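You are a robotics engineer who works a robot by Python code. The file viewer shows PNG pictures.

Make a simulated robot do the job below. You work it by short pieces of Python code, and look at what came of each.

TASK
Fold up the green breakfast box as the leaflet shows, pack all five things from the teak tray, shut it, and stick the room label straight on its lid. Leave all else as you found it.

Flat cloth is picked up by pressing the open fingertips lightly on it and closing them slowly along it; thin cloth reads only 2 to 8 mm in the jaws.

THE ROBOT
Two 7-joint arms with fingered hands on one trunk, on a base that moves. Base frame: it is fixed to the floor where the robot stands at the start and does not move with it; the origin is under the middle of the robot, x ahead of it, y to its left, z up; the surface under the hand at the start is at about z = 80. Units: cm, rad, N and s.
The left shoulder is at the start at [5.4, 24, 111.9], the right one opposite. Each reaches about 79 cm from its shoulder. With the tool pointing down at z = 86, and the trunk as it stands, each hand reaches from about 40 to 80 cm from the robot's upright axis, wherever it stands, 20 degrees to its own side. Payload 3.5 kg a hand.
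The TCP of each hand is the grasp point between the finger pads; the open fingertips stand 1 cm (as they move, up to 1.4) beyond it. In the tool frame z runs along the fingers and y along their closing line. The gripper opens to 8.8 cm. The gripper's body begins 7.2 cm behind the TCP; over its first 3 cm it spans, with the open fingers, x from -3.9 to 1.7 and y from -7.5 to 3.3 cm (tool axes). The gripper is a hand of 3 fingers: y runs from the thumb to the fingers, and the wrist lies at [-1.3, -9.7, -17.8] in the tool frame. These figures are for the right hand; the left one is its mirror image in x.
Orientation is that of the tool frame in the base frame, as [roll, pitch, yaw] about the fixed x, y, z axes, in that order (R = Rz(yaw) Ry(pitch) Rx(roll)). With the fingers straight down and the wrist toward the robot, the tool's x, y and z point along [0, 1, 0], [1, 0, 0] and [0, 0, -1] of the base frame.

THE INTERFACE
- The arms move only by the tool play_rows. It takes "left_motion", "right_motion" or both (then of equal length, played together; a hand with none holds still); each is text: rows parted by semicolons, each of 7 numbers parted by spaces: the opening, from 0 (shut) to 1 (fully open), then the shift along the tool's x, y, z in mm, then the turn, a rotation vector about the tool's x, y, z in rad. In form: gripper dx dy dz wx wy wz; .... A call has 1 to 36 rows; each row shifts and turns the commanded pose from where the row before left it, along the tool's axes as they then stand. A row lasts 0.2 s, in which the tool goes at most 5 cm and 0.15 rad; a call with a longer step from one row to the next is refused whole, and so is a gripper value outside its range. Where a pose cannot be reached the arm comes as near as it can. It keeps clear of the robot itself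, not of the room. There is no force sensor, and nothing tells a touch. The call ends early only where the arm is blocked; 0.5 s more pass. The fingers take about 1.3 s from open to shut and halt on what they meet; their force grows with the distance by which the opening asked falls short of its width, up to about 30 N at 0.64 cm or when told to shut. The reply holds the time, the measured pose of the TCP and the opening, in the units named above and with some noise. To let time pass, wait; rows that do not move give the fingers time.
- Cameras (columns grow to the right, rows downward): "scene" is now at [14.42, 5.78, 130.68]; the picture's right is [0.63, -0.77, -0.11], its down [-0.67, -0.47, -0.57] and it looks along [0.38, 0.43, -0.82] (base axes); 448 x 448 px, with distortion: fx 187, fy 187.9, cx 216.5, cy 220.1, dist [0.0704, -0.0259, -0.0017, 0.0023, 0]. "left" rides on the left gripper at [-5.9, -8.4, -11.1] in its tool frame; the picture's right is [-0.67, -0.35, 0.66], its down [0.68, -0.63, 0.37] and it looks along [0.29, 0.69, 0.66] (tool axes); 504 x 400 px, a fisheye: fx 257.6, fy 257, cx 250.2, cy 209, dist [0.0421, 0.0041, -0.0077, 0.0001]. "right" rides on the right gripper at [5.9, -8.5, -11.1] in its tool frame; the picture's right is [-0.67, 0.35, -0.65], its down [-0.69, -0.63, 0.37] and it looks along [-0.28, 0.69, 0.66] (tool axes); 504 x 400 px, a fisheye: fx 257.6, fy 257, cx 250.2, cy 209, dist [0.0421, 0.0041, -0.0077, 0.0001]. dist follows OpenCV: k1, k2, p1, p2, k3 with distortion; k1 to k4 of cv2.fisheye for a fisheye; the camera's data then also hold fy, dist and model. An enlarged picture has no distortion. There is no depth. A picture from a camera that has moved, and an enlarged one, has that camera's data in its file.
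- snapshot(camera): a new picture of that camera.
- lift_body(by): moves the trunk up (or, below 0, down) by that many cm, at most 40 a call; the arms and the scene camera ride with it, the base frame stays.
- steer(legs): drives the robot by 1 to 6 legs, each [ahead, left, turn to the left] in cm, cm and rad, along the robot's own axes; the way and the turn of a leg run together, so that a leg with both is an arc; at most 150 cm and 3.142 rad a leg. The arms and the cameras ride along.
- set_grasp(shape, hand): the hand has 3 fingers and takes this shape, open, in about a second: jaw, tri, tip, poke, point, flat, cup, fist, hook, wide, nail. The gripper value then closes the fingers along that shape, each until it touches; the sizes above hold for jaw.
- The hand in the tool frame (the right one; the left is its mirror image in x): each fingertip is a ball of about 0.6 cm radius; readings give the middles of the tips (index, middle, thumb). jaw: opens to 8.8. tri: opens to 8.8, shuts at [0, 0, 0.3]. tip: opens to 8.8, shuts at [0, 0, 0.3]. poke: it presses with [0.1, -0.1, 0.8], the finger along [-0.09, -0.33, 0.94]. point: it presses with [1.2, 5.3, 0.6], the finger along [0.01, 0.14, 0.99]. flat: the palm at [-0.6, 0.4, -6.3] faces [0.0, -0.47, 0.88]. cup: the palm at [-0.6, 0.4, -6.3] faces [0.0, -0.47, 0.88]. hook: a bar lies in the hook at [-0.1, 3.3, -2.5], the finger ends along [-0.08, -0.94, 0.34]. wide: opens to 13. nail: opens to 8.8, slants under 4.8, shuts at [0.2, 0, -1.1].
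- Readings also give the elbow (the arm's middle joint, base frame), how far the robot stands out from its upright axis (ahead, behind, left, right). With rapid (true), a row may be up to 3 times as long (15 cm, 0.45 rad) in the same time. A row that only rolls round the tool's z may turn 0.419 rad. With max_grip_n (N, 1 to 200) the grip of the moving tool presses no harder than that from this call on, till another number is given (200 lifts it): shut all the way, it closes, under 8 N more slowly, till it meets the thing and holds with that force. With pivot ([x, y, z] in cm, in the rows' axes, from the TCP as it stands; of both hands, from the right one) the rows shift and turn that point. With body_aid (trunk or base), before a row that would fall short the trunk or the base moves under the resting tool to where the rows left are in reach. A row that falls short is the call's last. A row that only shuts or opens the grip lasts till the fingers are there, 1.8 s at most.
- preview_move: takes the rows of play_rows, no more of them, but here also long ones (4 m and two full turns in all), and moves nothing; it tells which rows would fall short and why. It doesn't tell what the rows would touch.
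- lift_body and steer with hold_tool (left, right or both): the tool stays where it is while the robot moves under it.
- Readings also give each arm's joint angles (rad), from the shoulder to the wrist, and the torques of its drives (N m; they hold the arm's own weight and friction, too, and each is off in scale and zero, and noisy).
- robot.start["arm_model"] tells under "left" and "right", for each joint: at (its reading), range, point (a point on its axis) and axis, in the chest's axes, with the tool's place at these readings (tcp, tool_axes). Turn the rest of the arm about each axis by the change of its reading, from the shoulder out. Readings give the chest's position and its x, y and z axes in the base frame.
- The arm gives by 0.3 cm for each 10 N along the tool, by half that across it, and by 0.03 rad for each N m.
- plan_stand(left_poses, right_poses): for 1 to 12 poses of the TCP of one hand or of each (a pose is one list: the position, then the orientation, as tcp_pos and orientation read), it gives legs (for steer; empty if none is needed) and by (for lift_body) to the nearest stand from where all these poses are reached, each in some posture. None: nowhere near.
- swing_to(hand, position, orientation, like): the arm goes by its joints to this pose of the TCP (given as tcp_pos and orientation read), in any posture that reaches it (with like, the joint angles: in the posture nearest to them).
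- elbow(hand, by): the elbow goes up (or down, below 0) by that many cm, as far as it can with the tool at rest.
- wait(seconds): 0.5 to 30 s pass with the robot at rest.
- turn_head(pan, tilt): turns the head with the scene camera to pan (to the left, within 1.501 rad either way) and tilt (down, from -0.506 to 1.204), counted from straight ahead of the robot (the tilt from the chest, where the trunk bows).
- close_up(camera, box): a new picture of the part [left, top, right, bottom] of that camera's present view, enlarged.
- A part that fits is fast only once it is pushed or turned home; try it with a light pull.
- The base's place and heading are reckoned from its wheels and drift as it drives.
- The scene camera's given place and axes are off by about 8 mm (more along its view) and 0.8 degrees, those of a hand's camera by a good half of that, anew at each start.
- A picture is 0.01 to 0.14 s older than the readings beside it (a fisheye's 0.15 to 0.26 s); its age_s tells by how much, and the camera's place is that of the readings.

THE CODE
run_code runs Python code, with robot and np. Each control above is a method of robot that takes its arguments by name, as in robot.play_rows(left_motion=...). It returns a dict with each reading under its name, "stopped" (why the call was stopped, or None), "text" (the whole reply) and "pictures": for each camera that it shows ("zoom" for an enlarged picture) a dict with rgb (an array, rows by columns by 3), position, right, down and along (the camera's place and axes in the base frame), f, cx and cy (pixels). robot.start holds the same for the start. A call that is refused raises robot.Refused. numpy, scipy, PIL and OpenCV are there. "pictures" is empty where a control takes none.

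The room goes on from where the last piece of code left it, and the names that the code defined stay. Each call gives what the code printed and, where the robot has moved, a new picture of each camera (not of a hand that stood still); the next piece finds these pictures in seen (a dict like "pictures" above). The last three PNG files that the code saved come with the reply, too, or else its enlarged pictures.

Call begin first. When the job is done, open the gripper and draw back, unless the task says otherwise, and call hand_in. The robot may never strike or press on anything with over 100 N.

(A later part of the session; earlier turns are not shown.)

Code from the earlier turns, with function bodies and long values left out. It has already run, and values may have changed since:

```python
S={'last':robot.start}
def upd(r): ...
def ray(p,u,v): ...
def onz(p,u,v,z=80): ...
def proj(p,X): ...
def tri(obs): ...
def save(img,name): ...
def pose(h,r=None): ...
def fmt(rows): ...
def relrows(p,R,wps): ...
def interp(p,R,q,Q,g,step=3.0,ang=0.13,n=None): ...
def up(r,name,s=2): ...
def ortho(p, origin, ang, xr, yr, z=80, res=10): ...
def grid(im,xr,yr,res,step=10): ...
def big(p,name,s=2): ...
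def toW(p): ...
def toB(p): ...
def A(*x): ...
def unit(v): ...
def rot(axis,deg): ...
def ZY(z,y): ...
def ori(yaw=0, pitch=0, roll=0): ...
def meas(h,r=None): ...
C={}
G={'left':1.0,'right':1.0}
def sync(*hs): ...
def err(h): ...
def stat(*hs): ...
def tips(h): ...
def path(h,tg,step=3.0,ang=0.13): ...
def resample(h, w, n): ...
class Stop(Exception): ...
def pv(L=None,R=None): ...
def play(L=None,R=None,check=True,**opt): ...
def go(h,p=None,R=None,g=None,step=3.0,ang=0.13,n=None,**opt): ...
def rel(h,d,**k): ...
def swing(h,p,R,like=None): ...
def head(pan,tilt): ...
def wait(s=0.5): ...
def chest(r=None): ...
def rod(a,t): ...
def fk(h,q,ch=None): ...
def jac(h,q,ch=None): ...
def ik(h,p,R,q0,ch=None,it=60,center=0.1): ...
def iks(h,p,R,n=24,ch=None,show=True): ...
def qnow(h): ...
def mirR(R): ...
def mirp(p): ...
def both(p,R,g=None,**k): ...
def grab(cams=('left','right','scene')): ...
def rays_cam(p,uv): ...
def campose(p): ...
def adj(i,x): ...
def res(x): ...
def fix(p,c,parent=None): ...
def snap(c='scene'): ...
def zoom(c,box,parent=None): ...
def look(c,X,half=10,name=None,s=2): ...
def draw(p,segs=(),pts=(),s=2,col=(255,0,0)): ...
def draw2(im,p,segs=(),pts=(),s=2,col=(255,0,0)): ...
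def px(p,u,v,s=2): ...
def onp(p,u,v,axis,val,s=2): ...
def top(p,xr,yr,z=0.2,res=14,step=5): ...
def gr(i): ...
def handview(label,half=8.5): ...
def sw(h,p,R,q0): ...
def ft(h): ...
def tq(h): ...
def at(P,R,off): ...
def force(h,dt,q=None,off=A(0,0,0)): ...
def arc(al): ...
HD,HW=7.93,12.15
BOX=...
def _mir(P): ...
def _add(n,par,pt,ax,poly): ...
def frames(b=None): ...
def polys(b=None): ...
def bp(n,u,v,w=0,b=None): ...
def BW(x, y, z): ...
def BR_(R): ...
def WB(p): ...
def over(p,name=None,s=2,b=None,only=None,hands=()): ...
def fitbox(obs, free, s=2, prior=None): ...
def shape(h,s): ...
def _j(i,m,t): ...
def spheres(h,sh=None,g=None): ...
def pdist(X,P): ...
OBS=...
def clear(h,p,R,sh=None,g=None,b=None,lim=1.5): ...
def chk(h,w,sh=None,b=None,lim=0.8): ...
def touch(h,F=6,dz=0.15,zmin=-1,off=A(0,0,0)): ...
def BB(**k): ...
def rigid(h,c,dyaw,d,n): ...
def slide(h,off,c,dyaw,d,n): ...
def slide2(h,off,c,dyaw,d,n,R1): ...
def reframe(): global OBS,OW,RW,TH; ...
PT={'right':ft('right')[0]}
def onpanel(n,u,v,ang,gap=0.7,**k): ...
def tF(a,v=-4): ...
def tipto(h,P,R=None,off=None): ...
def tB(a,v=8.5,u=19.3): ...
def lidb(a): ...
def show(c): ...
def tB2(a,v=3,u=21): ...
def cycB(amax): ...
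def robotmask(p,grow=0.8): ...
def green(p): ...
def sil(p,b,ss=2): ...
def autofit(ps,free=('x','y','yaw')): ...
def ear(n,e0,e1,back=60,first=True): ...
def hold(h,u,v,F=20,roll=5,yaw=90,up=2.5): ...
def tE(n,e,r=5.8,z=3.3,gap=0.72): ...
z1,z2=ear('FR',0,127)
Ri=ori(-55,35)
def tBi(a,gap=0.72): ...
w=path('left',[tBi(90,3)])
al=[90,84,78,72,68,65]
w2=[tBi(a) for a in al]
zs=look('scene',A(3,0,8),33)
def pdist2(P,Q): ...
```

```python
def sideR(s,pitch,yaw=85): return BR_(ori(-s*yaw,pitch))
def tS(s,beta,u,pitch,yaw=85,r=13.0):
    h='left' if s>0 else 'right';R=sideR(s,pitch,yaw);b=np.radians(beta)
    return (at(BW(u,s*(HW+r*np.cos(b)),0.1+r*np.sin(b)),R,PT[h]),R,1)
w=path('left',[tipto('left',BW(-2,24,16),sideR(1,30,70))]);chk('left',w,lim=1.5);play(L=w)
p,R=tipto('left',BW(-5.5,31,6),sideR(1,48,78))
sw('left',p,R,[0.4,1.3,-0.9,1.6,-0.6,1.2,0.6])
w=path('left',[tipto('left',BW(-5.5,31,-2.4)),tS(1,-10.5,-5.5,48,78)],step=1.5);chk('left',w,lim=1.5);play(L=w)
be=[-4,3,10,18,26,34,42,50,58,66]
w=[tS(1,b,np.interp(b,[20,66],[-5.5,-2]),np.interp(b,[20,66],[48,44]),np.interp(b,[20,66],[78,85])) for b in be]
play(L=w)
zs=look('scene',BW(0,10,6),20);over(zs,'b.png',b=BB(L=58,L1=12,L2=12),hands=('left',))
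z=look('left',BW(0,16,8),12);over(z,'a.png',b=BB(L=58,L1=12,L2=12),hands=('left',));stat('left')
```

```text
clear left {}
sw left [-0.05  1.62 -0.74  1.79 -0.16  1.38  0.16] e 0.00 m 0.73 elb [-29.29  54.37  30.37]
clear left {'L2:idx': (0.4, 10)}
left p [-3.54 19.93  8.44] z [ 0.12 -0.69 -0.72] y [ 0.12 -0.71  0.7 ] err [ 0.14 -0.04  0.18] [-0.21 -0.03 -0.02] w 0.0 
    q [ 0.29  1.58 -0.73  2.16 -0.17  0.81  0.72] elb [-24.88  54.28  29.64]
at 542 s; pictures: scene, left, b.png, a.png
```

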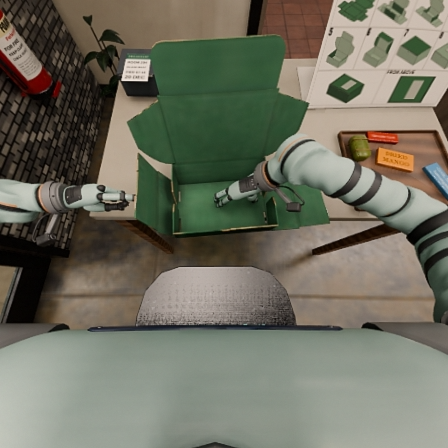

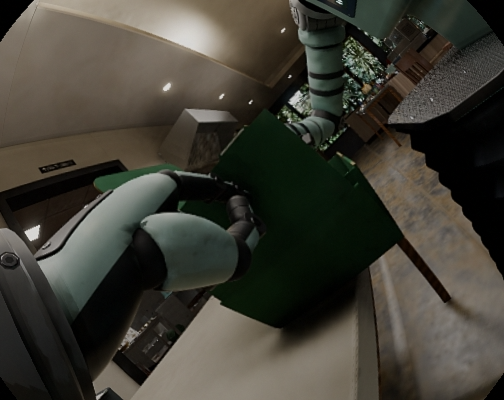

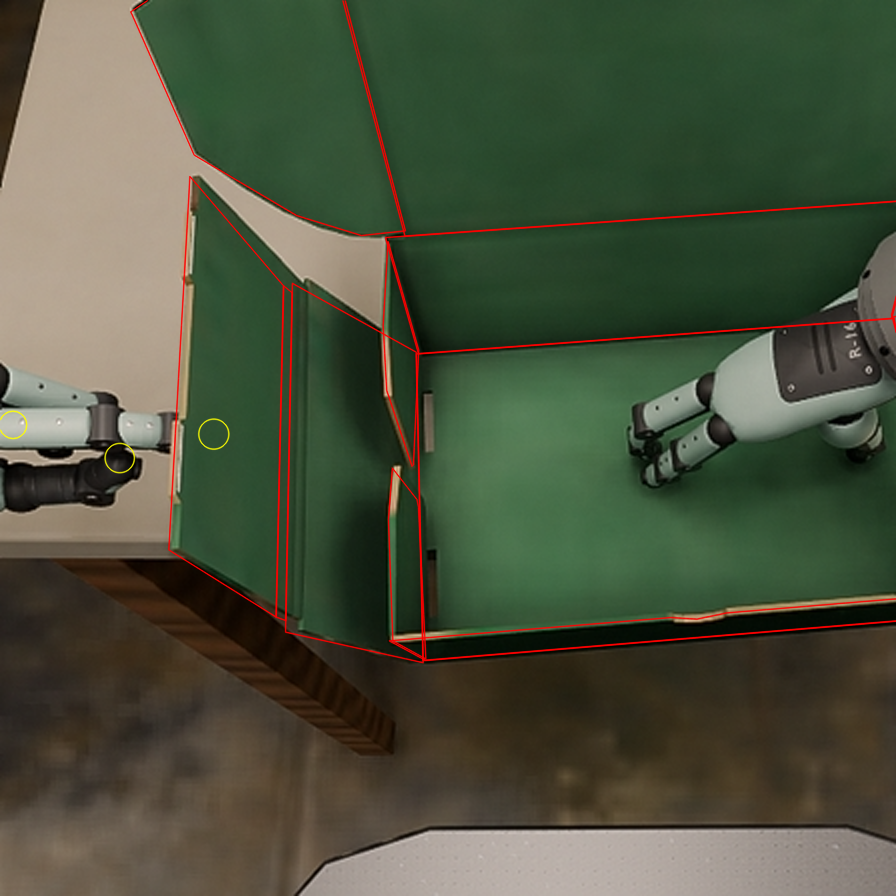

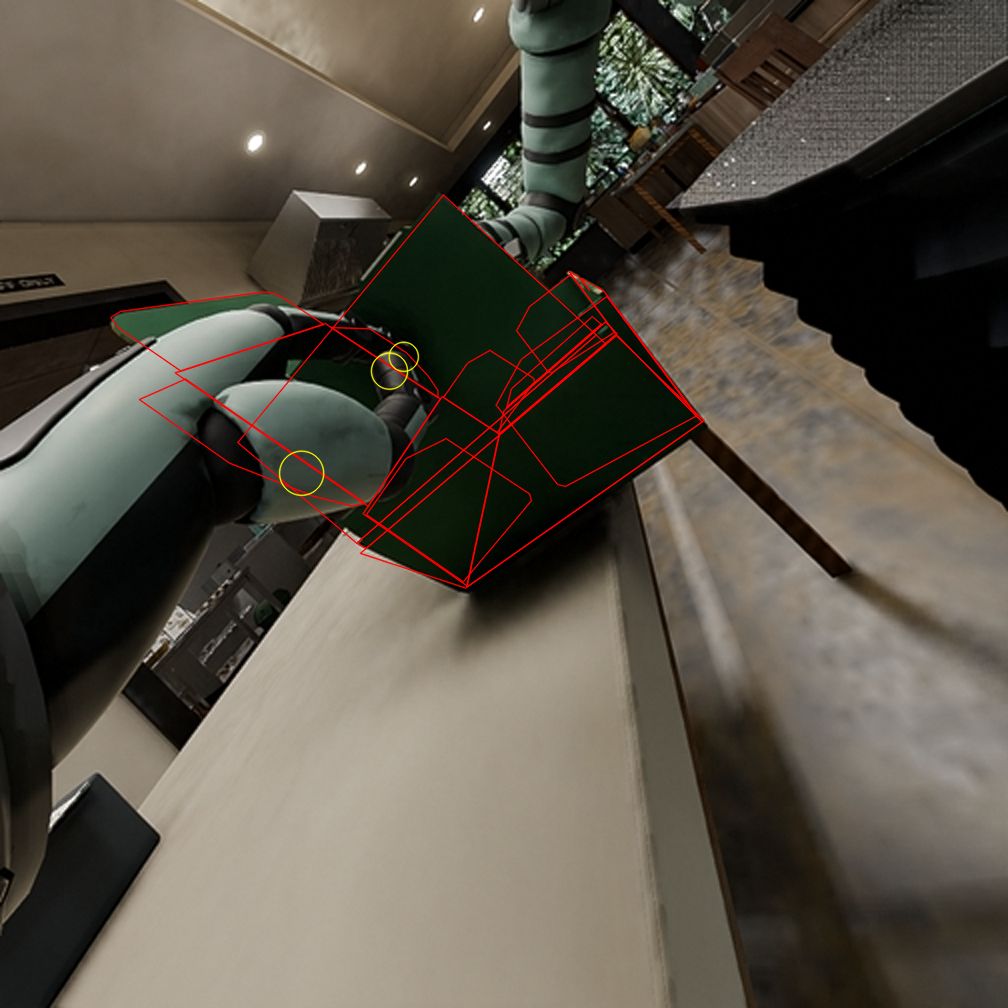

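```python
def sb(s,a,phi):
    n='L' if s>0 else 'R';return BB(**{n:a,n+'1':phi/2,n+'2':phi/2})
def tR(s,a,phi,u=-1,d=5.3,pitch=None,gap=0.72):
    h='left' if s>0 else 'right';n='L2' if s>0 else 'R2'
    R=sideR(s,np.interp(phi,[15,110],[44,8]) if pitch is None else pitch,87)
    return (at(bp(n,u,s*(20.65+d),-gap,sb(s,a,phi)),R,PT[h]),R,1)
st=[(68,14),(75,14),(82,14),(88,14),(91,22),(91,34),(91,46),(91,58),(91,70)]
w=[tR(1,a,f,u) for (a,f),u in zip(st,[-1.7,-1.4,-1,-1,-1,-1,-1,-1,-1])]
chk('left',w,b=lambda k:sb(1,*st[k]),lim=1.5);print(clear('right',*meas('right'),b=sb(1,91,90),lim=3))
play(L=w)
zs=look('scene',BW(0,8,6),16);over(zs,'b.png',b=sb(1,91,70),hands=('left',))
z=look('right',BW(0,10,6),11);over(z,'a.png',b=sb(1,91,70),only=['L','L1','L2','FL','BL']);stat()
```

```text
clear left {'L2:idx': (-0.1, 8)}
{'base:idx': 0.1, 'base:mid': 0.2, 'base:thumb': 0.0, 'F:cam': 2.8, 'FR:thumb': 2.8, 'FR:cam': 2.2, 'BR:thumb': 2.4, 'BR:wrist': 2.4, 'R:thumb': 2.4, 'table:idx': 0.3, 'table:mid': 0.4, 'table:thumb': 0.2}
left p [-1.94 10.58  8.66] z [ 0.05 -0.39 -0.92] y [ 0.12 -0.91  0.4 ] err [-0.1   0.03 -0.14] [-0.26  0.02  0.08] w 0.0 
    q [ 1.42  1.45 -1.68  2.36 -0.71  0.17  1.83] elb [-12.8   49.78  35.08]
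right p [ 0.15 -5.35  1.05] z [ 0.09  0.03 -1.  ] y [-0.09  1.    0.02] err [ 0.16 -0.07  0.96] [ 0.42 -0.18  0.17] w 7.94 
    q [ 0.76  0.8  -0.81  2.15  1.6  -1.36 -0.12] elb [-11.52 -40.93  14.15]
at 547 s; pictures: scene, left, b.png, a.png
```

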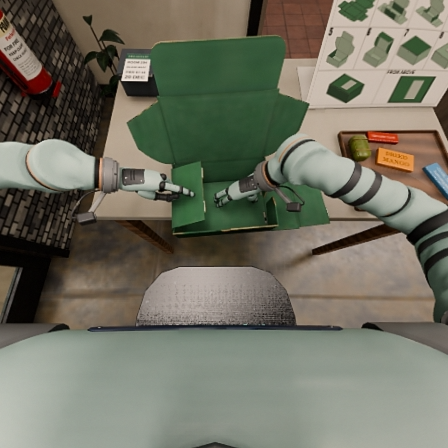

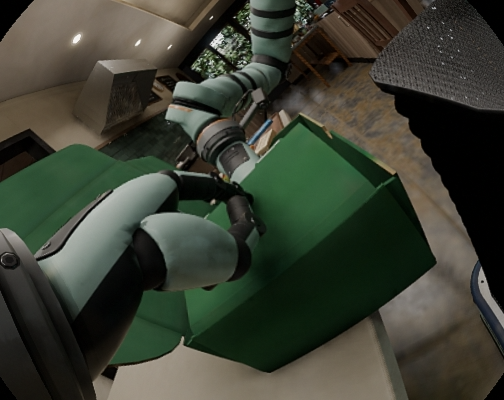

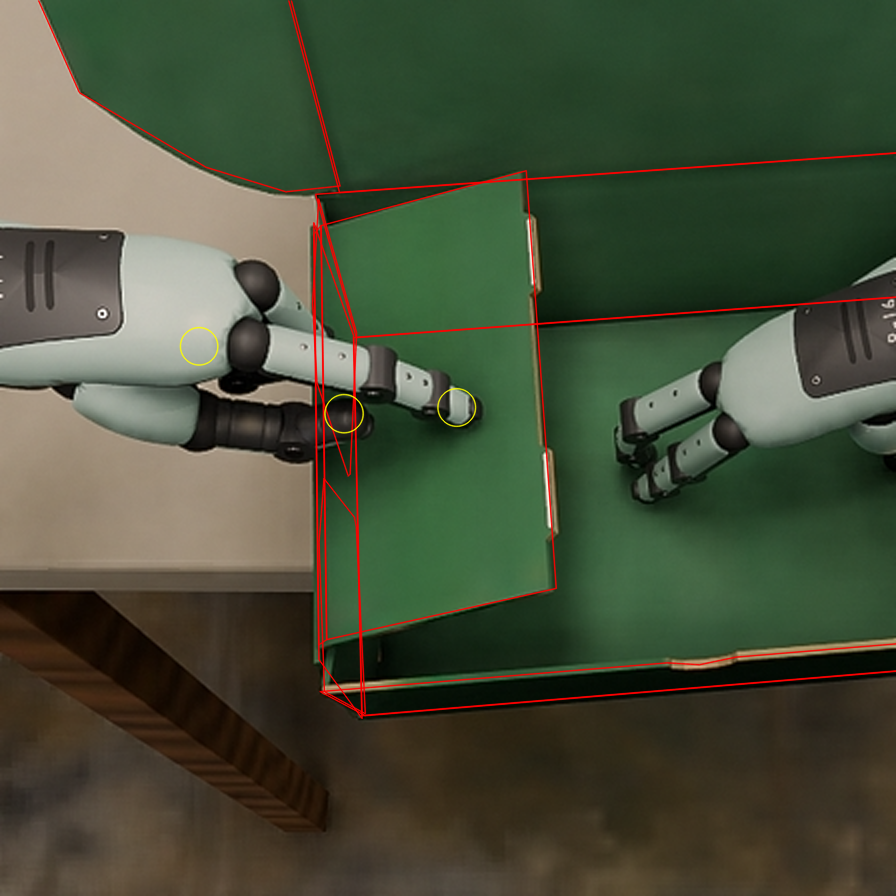

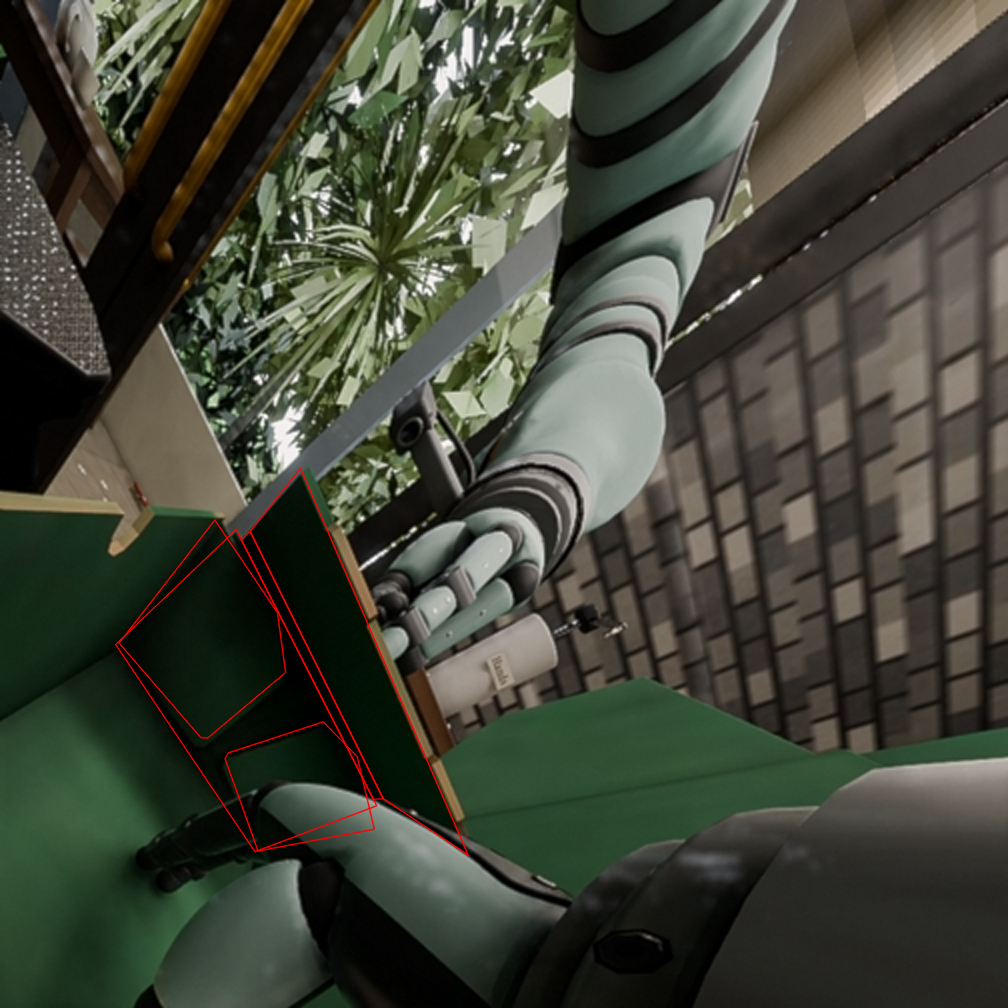

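```python
st=[(90,80),(90,90),(90,100),(90,110)]
w=[tR(1,a,f) for (a,f) in st];chk('left',w,b=lambda k:sb(1,*st[k]),lim=1.5)
play(L=w)
zs=look('scene',BW(0,8,6),16);over(zs,'b.png',b=sb(1,90,110),hands=('left',))
z=look('left',BW(-3,12,5),10);over(z,'a.png',b=sb(1,90,110),only=['L','L1','L2','F']);stat()
```

```text
clear left {'L2:idx': (-0.1, 0), 'L1:mid': (0.3, 3), 'L2:mid': (0.3, 3), 'L:mid': (0.4, 3), 'L2:thumb': (0.8, 3), 'BL:mid': (1.3, 3), 'L1:thumb': (1.1, 3)}
left p [-1.78 10.62  6.73] z [ 0.02 -0.15 -0.99] y [ 0.14 -0.98  0.15] err [0.07 0.14 0.24] [-0.59 -0.31  0.26] w 0.0 
    q [ 2.05  1.17 -2.33  2.35 -0.66 -0.07  2.1 ] elb [-6.67 41.88 43.71]
right p [ 0.16 -5.35  1.06] z [ 0.09  0.03 -1.  ] y [-0.09  1.    0.03] err [ 0.17 -0.08  0.97] [ 0.49 -0.29  0.17] w 7.97 
    q [ 0.76  0.8  -0.81  2.14  1.6  -1.36 -0.12] elb [-11.52 -40.93  14.15]
at 552 s; pictures: scene, left, b.png, a.png
```

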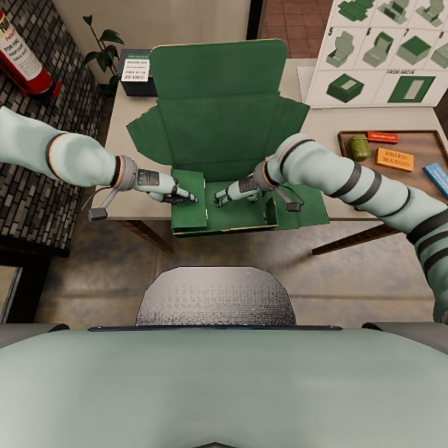

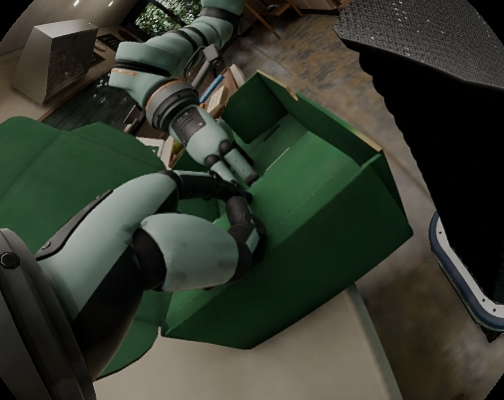

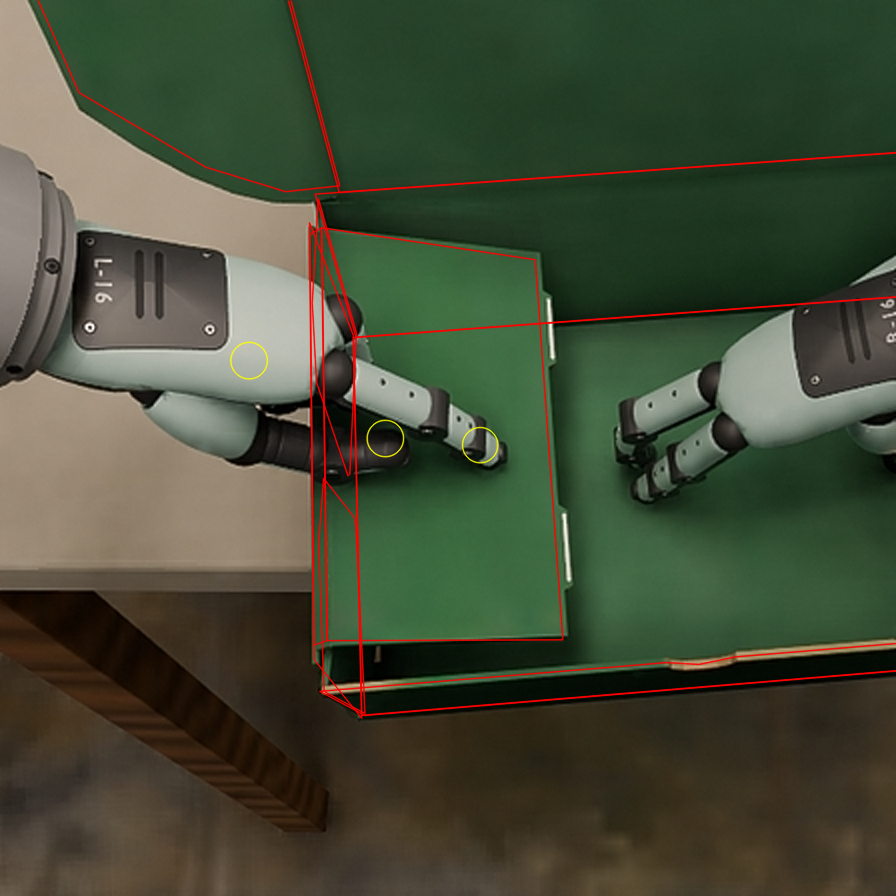

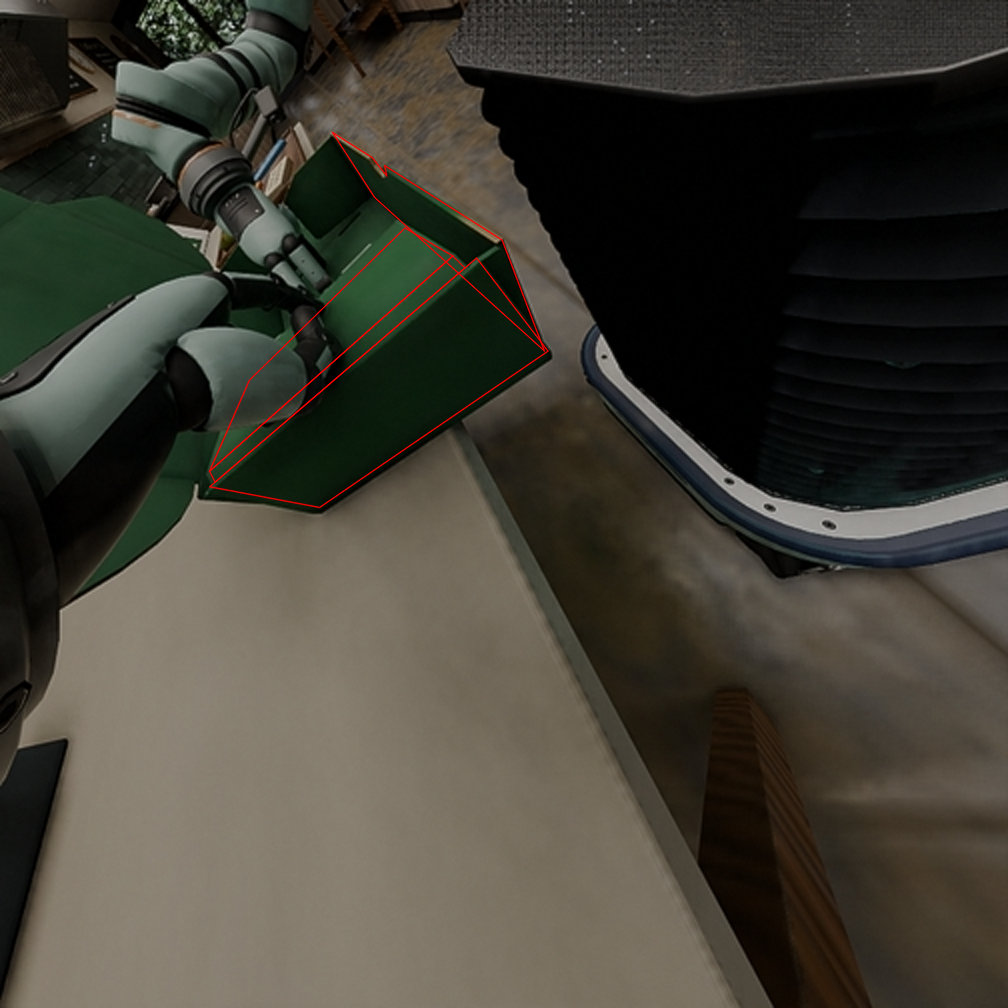

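```python
st=[(90,100),(90,90),(90,80),(87,72),(80,66),(72,62),(64,60),(56,58),(48,54),(42,48)]
w=[tR(1,a,f,pitch=p_) for (a,f),p_ in zip(st,[12,16,20,24,27,30,32,34,36,38])];chk('left',w,b=lambda k:sb(1,*st[k]),lim=1.5)
play(L=w);wait(0.5)
zs=look('scene',BW(0,10,6),16);over(zs,'b.png',b=sb(1,55,65),hands=('left',))
z=look('left',BW(-3,15,6),10);over(z,'a.png',b=sb(1,55,65),only=['L','L1','L2','F']);stat('left')
```

```text
clear left {'L:mid': (1.0, 0), 'L1:mid': (0.7, 0), 'L2:idx': (-0.1, 0), 'L2:mid': (0.7, 0), 'L2:thumb': (1.2, 0)}
left p [-2.68 22.03  8.06] z [ 0.08 -0.62 -0.78] y [ 0.11 -0.78  0.62] err [0.03 0.1  0.11] [-0.43  0.    0.08] w 8.05 
    q [ 0.49  1.66 -0.92  2.12 -0.21  0.84  0.77] elb [-23.6   54.13  32.5 ]
at 559 s; pictures: scene, left, b.png, a.png
```

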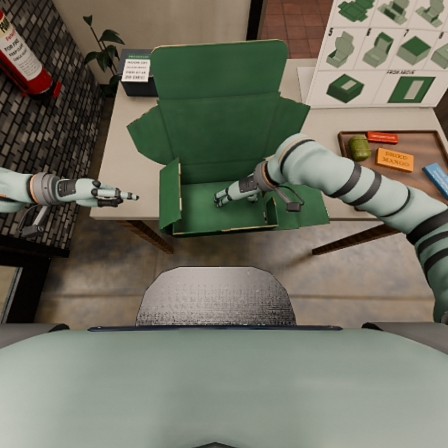

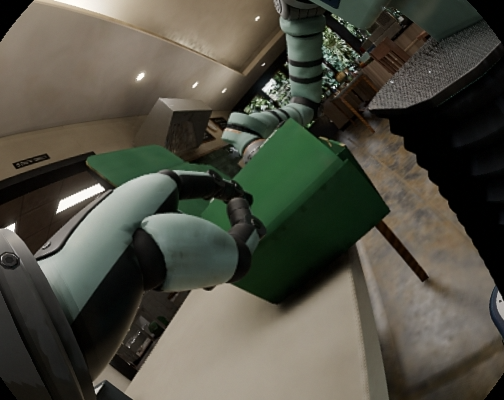

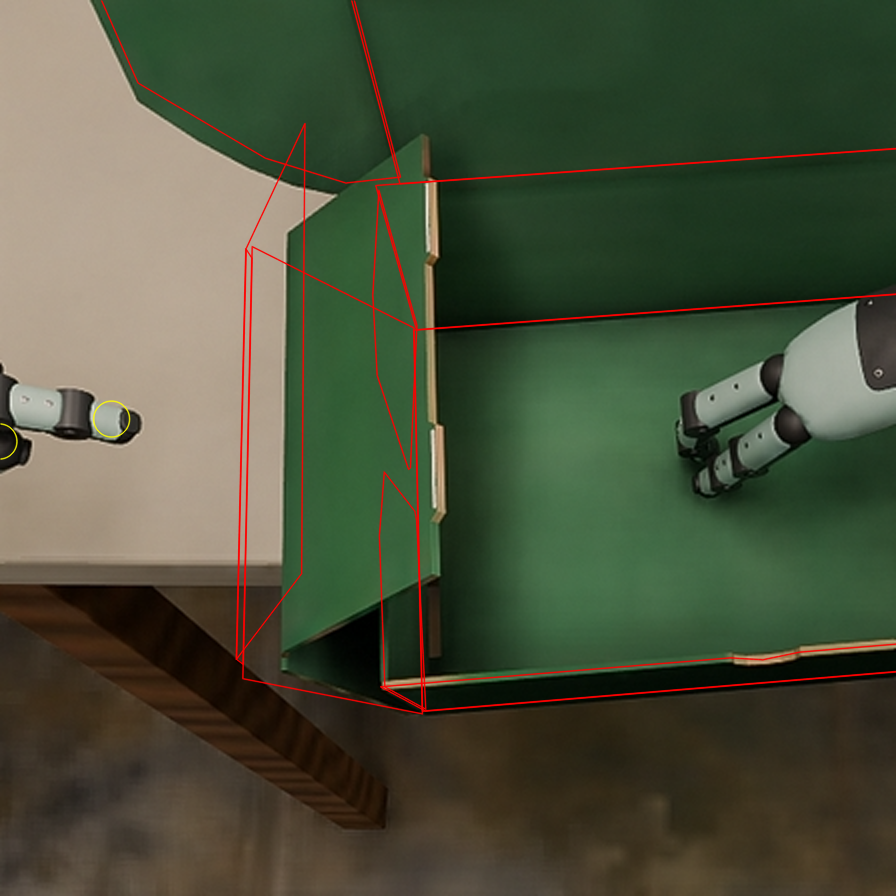

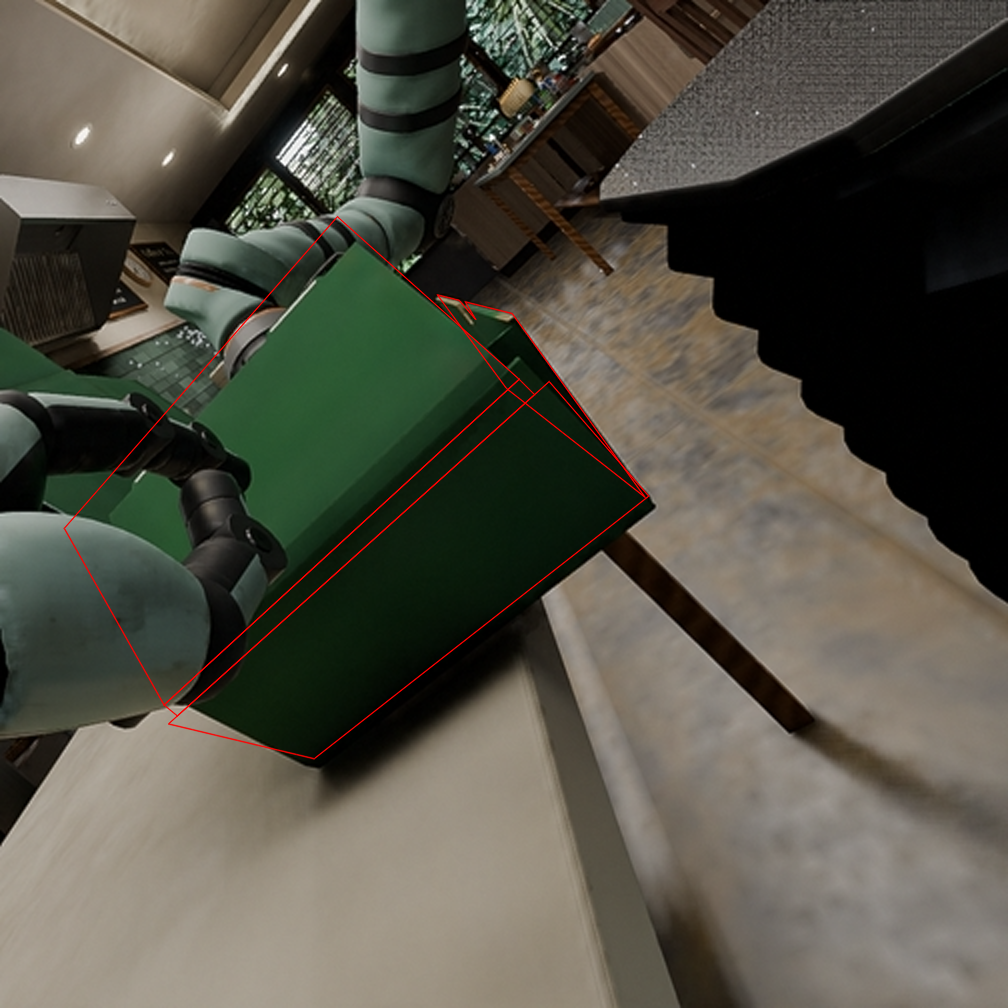

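```python
BOX.update(L=66,L1=40,L2=33)
fitbox([(zs,424,136,'L2',2),(zs,438,578,'L2',1),(zs,283,670,'L',1),(z,356,243,'L2',1),(z,517,360,'L',1),(zs,288,235,'L2',3)],['L','L1','L2'])
autofit([look('scene',A(3,0,8),33)],('x','y','yaw','B'))
def tJ(s,a,phi,d,t,u=0,extra=0.0,f1=None):
    n='L' if s>0 else 'R';b=sb(s,a,phi)
    Pf=bp(n+'2',u,s*(20.65+d),-0.75,b);Pt=bp(n,u,s*(20.05-t),-0.85,b)
    y=unit(Pf-Pt);ax=BR_(np.eye(3))[:,0]*(-s);z=np.cross(ax,y);R=np.stack([ax,y,z],1)
    sep=np.linalg.norm(Pf-Pt);g=float(np.clip((sep-1.2+extra)/8.8,0,1))
    return ((Pf+Pt)/2-z*0.22,R,g)
ST=[(66,73,4.6,4.2),(74,73,4.6,4.3),(82,73,4.6,4.4),(90,75,4.6,4.5)]+[(90,f,np.interp(f,[75,150],[4.6,5.3]),np.interp(f,[75,150],[4.5,5.3])) for f in range(83,180,8)]
w=[tJ(1,*x) for x in ST]
for k in (0,3,7,11,15): print(ST[k],w[k][0],w[k][1][:,2],round(w[k][2],2),clear('left',*w[k][:2],sh='jaw',g=w[k][2],b=sb(1,*ST[k][:2]),lim=0.6))
c0=chest()
for dx in (0,-8):
    ch=(c0[0]+A(dx,0,0),c0[1])
    for q0 in ([0.5,1.5,-0.9,2.0,-0.3,0.9,0.8],[0.2,0.9,-0.2,2.1,2.6,-1.2,-0.8],[0.3,0.9,-0.4,2.0,-0.9,1.3,1.2]):
        q=ik('left',*w[0][:2],q0,ch)[0];out=[q]
        for p,R,g in w: q=ik('left',p,R,q,ch,it=15,center=0.02)[0];out.append(q)
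        print(dx,out[0],out[8],out[-1])
```

```text
{'L': 66.2, 'L1': 50.57, 'L2': 21.63} res [0.11 0.13 0.17 0.08 0.12 0.06]
fit {'x': -0.88, 'y': -1.37, 'yaw': 4.67, 'B': 80.48}
(66, 73, 4.6, 4.2) [-1.95 11.72  7.26] [-0.08  0.96  0.25] 0.84 {'base:palm': -0.8, 'base:wrist': -2.5, 'FL:thumb': 0.1, 'BL:thumb': -0.1, 'L:thumb': -0.6, 'L2:idx': -0.5, 'L2:mid': -0.6, 'table:palm': -0.6, 'table:wrist': -2.5}
(90, 75, 4.6, 4.5) [-1.7   8.69  6.81] [-0.06  0.78  0.62] 0.86 {'base:thumb': -1.2, 'base:palm': -1.3, 'FL:thumb': 0.2, 'BL:thumb': 0.1, 'L:thumb': -0.7, 'L2:idx': -0.5, 'L2:mid': -0.6, 'table:thumb': -1.0, 'table:palm': -1.1}
(90, 107, np.float64(4.898666666666666), np.float64(4.841333333333333)) [-1.67  8.35  5.22] [-0.05  0.58  0.81] 0.74 {'base:thumb': -0.8, 'base:palm': -0.9, 'FL:thumb': -0.0, 'BL:thumb': -0.2, 'L:thumb': -0.7, 'L2:idx': -0.7, 'L2:mid': -0.6, 'table:thumb': -0.8, 'table:palm': -0.9}
(90, 139, np.float64(5.197333333333333), np.float64(5.182666666666666)) [-1.71  8.83  3.59] [-0.03  0.34  0.94] 0.52 {'base:idx': -0.7, 'base:mid': -0.5, 'base:thumb': -0.5, 'FL:thumb': 0.4, 'BL:thumb': 0.3, 'L:thumb': -0.6, 'L2:idx': -0.6, 'L2:mid': 0.1, 'table:idx': -0.7, 'table:mid': -0.3, 'table:thumb': -0.4}
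(90, 171, np.float64(5.3), np.float64(5.3)) [-1.81 10.07  2.6 ] [-0.01  0.08  1.  ] 0.21 {'base:idx': -0.6, 'base:mid': -0.6, 'BL:thumb': 0.6, 'L:thumb': 0.2, 'L2:idx': 0.0, 'L2:mid': 0.1, 'table:idx': -0.6, 'table:mid': -0.4, 'table:thumb': -0.5}
0 [ 2.12 -0.4  -2.57  1.13 -2.25  2.86 -2.38] [ 1.78 -0.4  -2.57  0.96 -2.78  2.86 -3.  ] [ 1.02 -0.4  -2.57  0.26 -2.86  2.86 -3.  ]
0 [ 2.26 -0.4  -2.57  1.19  2.86 -2.6   3.  ] [ 1.82 -0.4  -2.57  0.77  2.86 -2.86  3.  ] [ 0.4  -0.4  -2.47  0.17  2.86 -2.86  3.  ]
0 [ 2.11 -0.4  -2.57  1.12 -2.26  2.86 -2.4 ] [ 1.78 -0.4  -2.57  0.96 -2.78  2.86 -3.  ] [ 1.16 -0.36 -2.57  0.56 -2.86  2.86 -3.  ]
-8 [ 1.9  -0.4  -2.57  0.82 -2.55  2.86 -2.72] [ 1.24 -0.4  -2.57  0.19 -2.86  2.86 -3.  ] [ 0.95 -0.4  -2.57  0.05 -2.86  2.86 -3.  ]
-8 [-1.15  1.09  2.55  0.03  2.8  -2.78  1.64] [ 2.97  2.57  2.09  0.03  1.59 -0.9  -3.  ] [ 2.97  2.57  2.3   0.03  1.46 -0.68 -3.  ]
-8 [ 1.89 -0.4  -2.57  0.82 -2.56  2.86 -2.73] [ 1.32 -0.4  -2.57  0.34 -2.86  2.86 -3.  ] [ 0.94 -0.4  -2.57  0.05 -2.86  2.86 -3.  ]
at 562 s; pictures: 870_zoom.png
```

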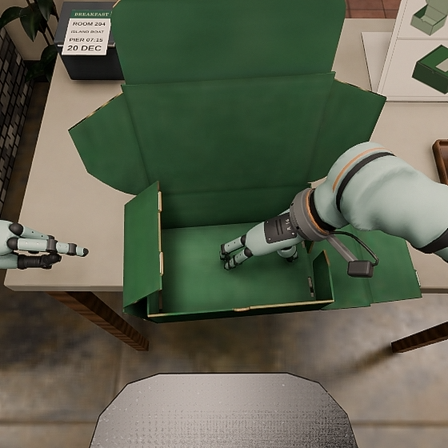

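```python
def sb(s,a,phi):
    n='L' if s>0 else 'R';f1=min(90,0.68*phi);return BB(**{n:a,n+'1':f1,n+'2':phi-f1})
def tJ(s,a,phi,d,t,u=0,extra=0.0):
    n='L' if s>0 else 'R';b=sb(s,a,phi)
    Pf=bp(n+'2',u,s*(20.65+d),-0.75,b);Pt=bp(n,u,s*(20.05-t),-0.85,b)
    y=unit(Pf-Pt);ax=BR_(np.eye(3))[:,0]*s;z=np.cross(ax,y);R=np.stack([ax,y,z],1)
    sep=np.linalg.norm(Pf-Pt);g=float(np.clip((sep-1.2+extra)/8.8,0,1))
    return ((Pf+Pt)/2-z*0.22,R,g)
w=[tJ(1,*x) for x in ST]
for k in (0,3,7,11,15,16): print(np.array(ST[k]),w[k][0],w[k][1][:,2],round(w[k][2],2),clear('left',*w[k][:2],sh='jaw',g=w[k][2],b=sb(1,*ST[k][:2]),lim=0.6))
for dx in (0,-8):
    ch=(c0[0]+A(dx,0,0),c0[1])
    for q0 in ([0.5,1.5,-0.9,2.0,-0.3,0.9,0.8],[0.2,0.9,-0.2,2.1,2.6,-1.2,-0.8],[0.3,0.9,-0.4,2.0,-0.9,1.3,1.2]):
        q=ik('left',*w[0][:2],q0,ch)[0];out=[q]
        for p,R,g in w: q=ik('left',p,R,q,ch,it=15,center=0.02)[0];out.append(q)
        print(dx,out[0],out[8],out[-1])
```

```text
[66.  73.   4.6  4.2] [-1.98 12.07  7.35] [ 0.08 -0.96 -0.27] 0.84 {'L:thumb': 0.2, 'L2:idx': 0.0, 'L2:mid': -0.0, 'table:wrist': -1.8}
[90.  75.   4.6  4.5] [-1.73  8.98  7.04] [ 0.06 -0.77 -0.63] 0.86 {'L:thumb': 0.2, 'L2:idx': 0.0, 'L2:mid': -0.0}
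[ 90.   107.     4.9    4.84] [-1.69  8.56  5.49] [ 0.05 -0.56 -0.83] 0.73 {'L:thumb': 0.2, 'L2:idx': -0.0, 'L2:mid': -0.0}
[ 90.   139.     5.2    5.18] [-1.72  8.95  3.9 ] [ 0.03 -0.31 -0.95] 0.51 {'BL:thumb': 0.6, 'L:thumb': 0.2, 'L2:idx': -0.0, 'L2:mid': 0.0}
[ 90.  171.    5.3   5.3] [-1.82 10.1   3.01] [ 0.   -0.06 -1.  ] 0.21 {'BL:thumb': 0.6, 'L:thumb': 0.2, 'L2:idx': 0.0, 'L2:mid': 0.0}
[ 90.  179.    5.3   5.3] [-1.85 10.45  2.93] [ 0.   -0.01 -1.  ] 0.12 {'FL:idx': 0.6, 'BL:thumb': 0.6, 'L:thumb': 0.2, 'L2:idx': 0.0, 'L2:mid': 0.0}
0 [ 0.38  1.06 -0.85  1.84 -0.24  1.2   0.45] [ 0.97  1.31 -1.34  2.2  -0.37  0.33  1.21] [ 2.06  0.98 -2.39  2.27 -0.2  -0.09  1.68]
0 [ 0.06  0.18  0.11  1.82  2.69 -1.79 -0.89] [ 0.19  0.44 -0.12  2.16  1.98 -1.56 -0.47] [ 0.52  0.74 -0.49  2.26  1.7  -1.69  0.09]
0 [ 0.14  0.76 -0.4   1.82 -0.76  1.27  0.86] [ 0.59  1.18 -0.85  2.18 -1.14  0.54  1.8 ] [ 1.05  1.17 -1.18  2.28 -2.05  0.92  2.7 ]
-8 [ 0.56  0.93 -0.84  1.56 -0.31  1.3   0.56] [ 1.05  1.18 -1.28  1.9  -0.49  0.54  1.3 ] [ 1.9   1.02 -2.15  1.97 -0.84  0.27  2.11]
-8 [ 0.32  0.13  0.21  1.54  2.66 -1.89 -0.83] [ 0.41  0.36 -0.07  1.87  2.02 -1.67 -0.49] [ 0.66  0.65 -0.45  1.96  1.78 -1.74 -0.05]
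-8 [ 0.38  0.7  -0.44  1.55 -0.76  1.36  0.87] [ 0.73  1.04 -0.83  1.89 -1.1   0.74  1.68] [ 1.27  1.11 -1.33  1.98 -1.72  0.83  2.44]
at 562 s; pictures: none, as the robot has not moved
```

```python
ST=[(90,f,np.interp(f,[75,150],[4.6,5.3]),np.interp(f,[75,150],[4.5,5.3])) for f in range(75,180,7)]
W2=[tJ(1,*x) for x in ST]
p0,R0,g0=W2[0];ey=BR_(np.eye(3))[:,1]
rel('left',(0,3,2));shape('left','jaw')
sw('left',p0+ey*12+A(0,0,3),R0,[0.1,0.8,-0.3,1.7,-0.8,1.5,0.7])
w=path('left',[(p0+ey*8+A(0,0,2),R0,1.0),(p0,R0,0.97)],step=1.2)
chk('left',w,lim=0.8)
print(pv(L=w+W2))
play(L=w)
zs=look('scene',BW(0,8,6),16);over(zs,'a.png',b=sb(1,90,75),hands=('left',))
play(L=W2[:9]);print(ST[8]);stat('left')
zs=look('scene',BW(0,8,6),16);over(zs,'b.png',b=sb(1,90,131),hands=('left',))
z=look('right',BW(0,10,4),10);over(z,'c.png',b=sb(1,90,131),only=['L','L1','L2','FL','BL']);
```

```text
sw left [ 0.04  1.22 -0.23  2.01 -0.73  1.15  1.08] e 0.00 m 0.51 elb [-28.7   52.28  19.94]
clear left {'L2:idx': (-0.7, 10), 'L2:mid': (-0.7, 8), 'L:thumb': (-0.7, 10), 'L1:thumb': (-0.3, 10), 'L2:thumb': (0.2, 10)}
every row is in reach
left fingertips at the last pose, as now bent (base frame): [[15.5, 28.7, 83.0], [16.7, 29.4, 82.9], [11.1, 37.8, 82.6]]
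(90, 131, np.float64(5.1226666666666665), np.float64(5.097333333333333))
left p [-1.67  8.73  4.29] z [ 0.03 -0.37 -0.93] y [ 0.08 -0.92  0.37] err [ 0.04 -0.05  0.03] [-0.21 -0.07  0.19] w 5.87 
    q [ 0.95  1.26 -1.21  2.25 -1.5   0.42  2.32] elb [-13.17  49.44  25.98]
at 574 s; pictures: scene, left, a.png, b.png, c.png
```

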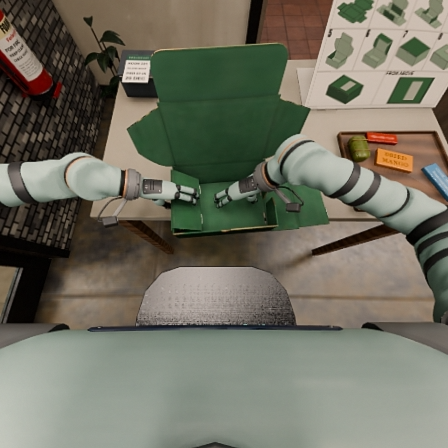

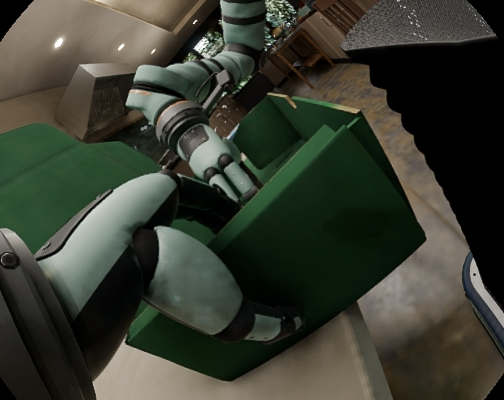

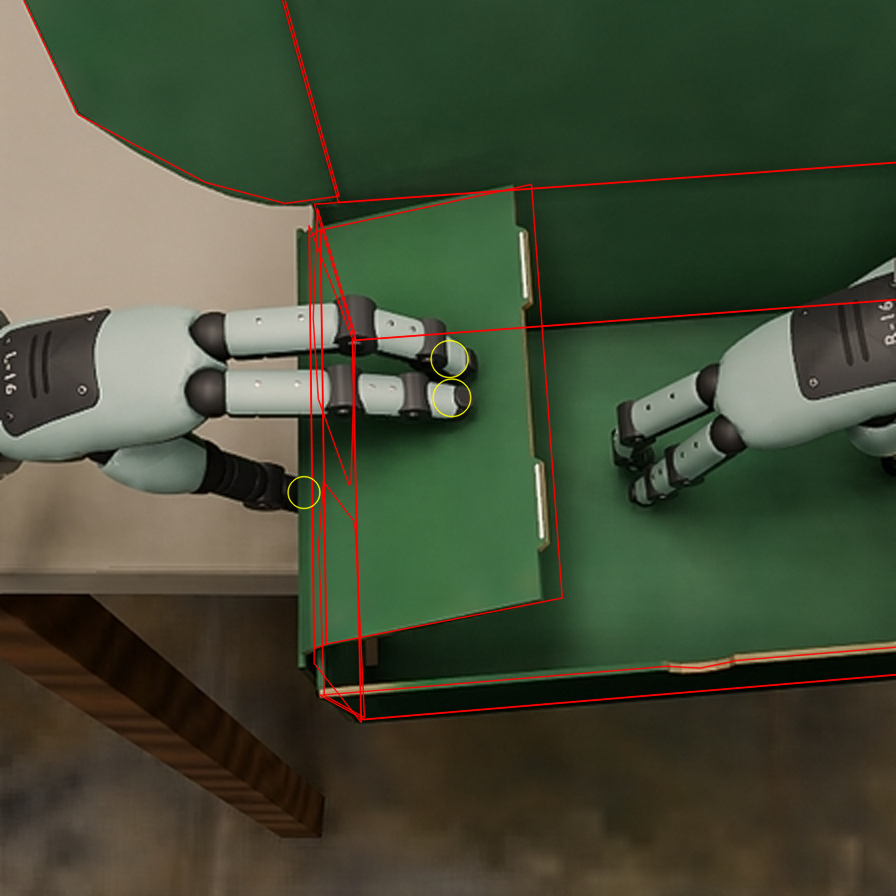

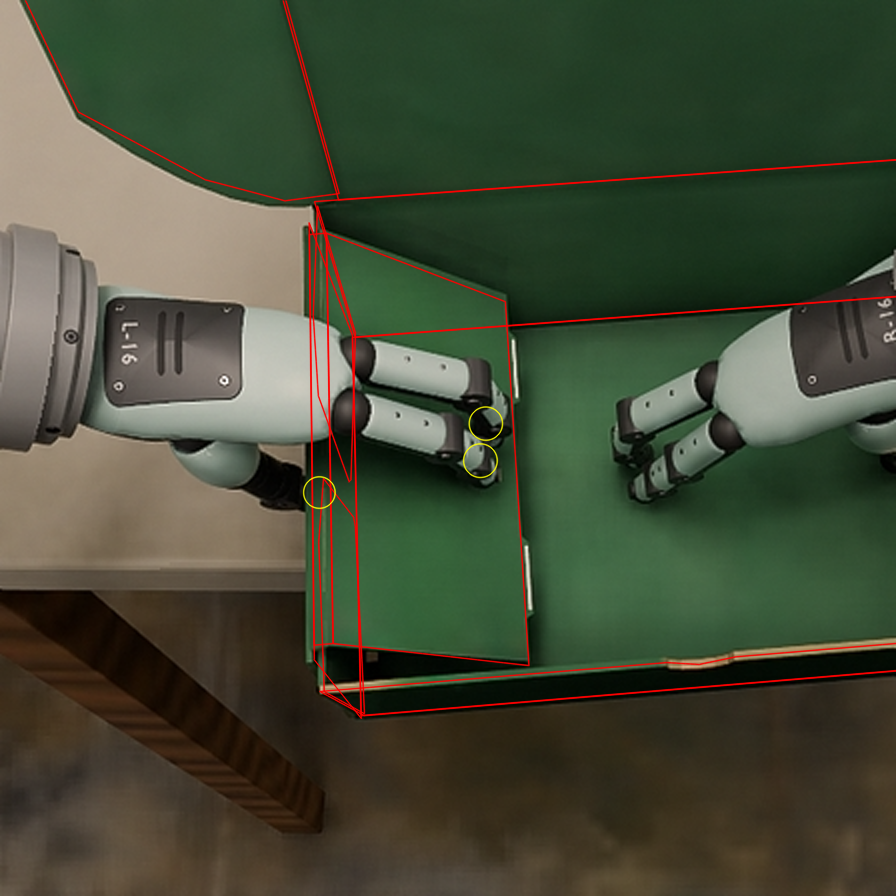

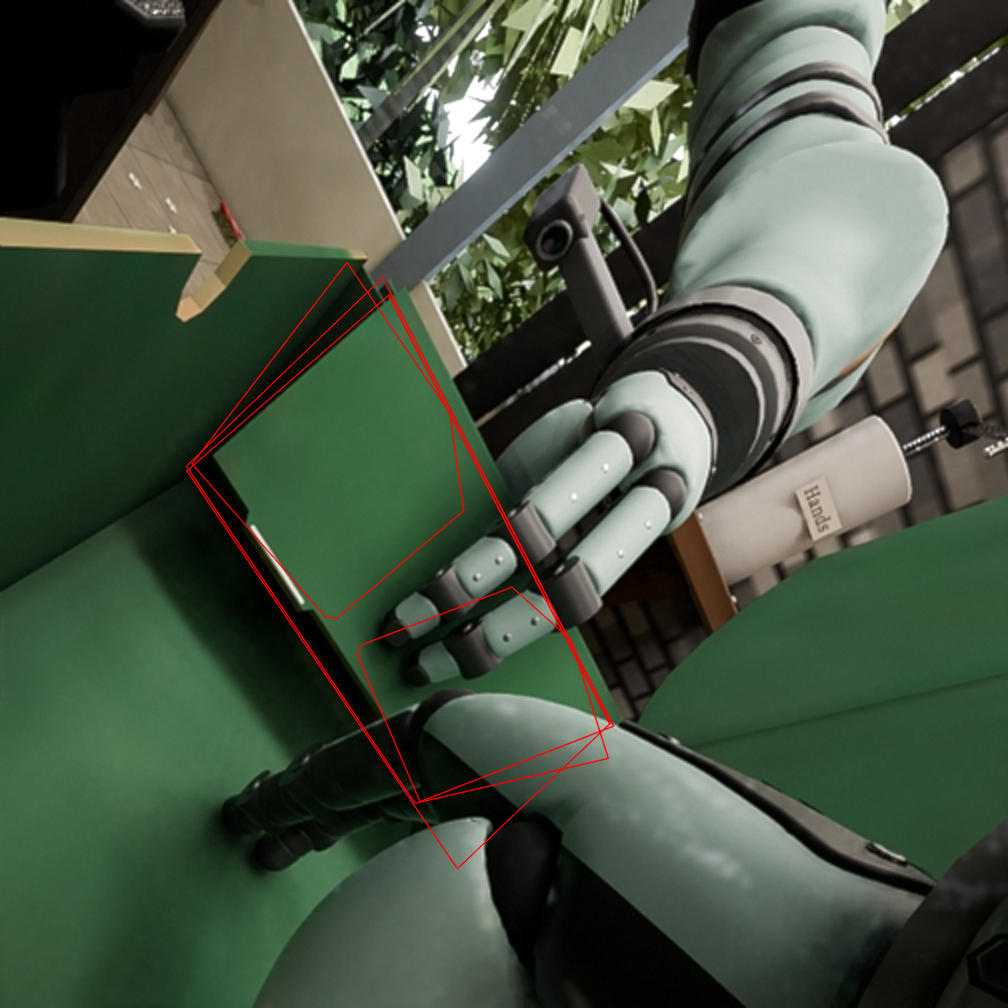

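```python
print('cmd',G['left']*8.8);wait(0.5);print(S['last']['left_gripper_width'],ft('left').ravel())
for k in range(9,len(W2),2):
    play(L=W2[k:k+2],check=False);print(ST[min(k+1,len(ST)-1)][1],'cmd',round(G['left']*8.8,2),S['last']['left_gripper_width'],err('left'),[WB(t) for t in tips('left')])
wait(0.5);print(S['last']['left_gripper_width'])
zs=look('scene',BW(0,8,6),14);over(zs,'b.png',b=sb(1,90,180),only=['base'],hands=('left',))
z=look('right',BW(0,11,2),9,'c.png');
```

```text
cmd 5.051426667354702
5.49 [-0.55  3.18  0.3   0.9   3.38  0.35  0.03 -3.23  0.31]
145 cmd 4.06 4.53 (array([ 0.01, -0.05,  0.21]), array([-0.09,  0.16,  0.19])) [array([-0.45,  7.56,  4.23]), array([0.99, 7.4 , 4.44]), array([-0.11, 13.  ,  2.82])]
159 cmd 2.9 3.58 (array([ 0.03, -0.19,  0.08]), array([-0.26,  0.09, -0.04])) [array([-0.49,  8.36,  3.4 ]), array([0.96, 8.29, 3.58]), array([ 0.01, 12.96,  2.81])]
173 cmd 1.64 3.13 (array([ 0.04, -0.35,  0.28]), array([-0.66, -0.05, -0.21])) [array([-0.48,  8.85,  3.04]), array([0.89, 8.85, 3.24]), array([-0.19, 13.  ,  2.92])]
2.99
at 582 s; pictures: scene, left, b.png, c.png
```

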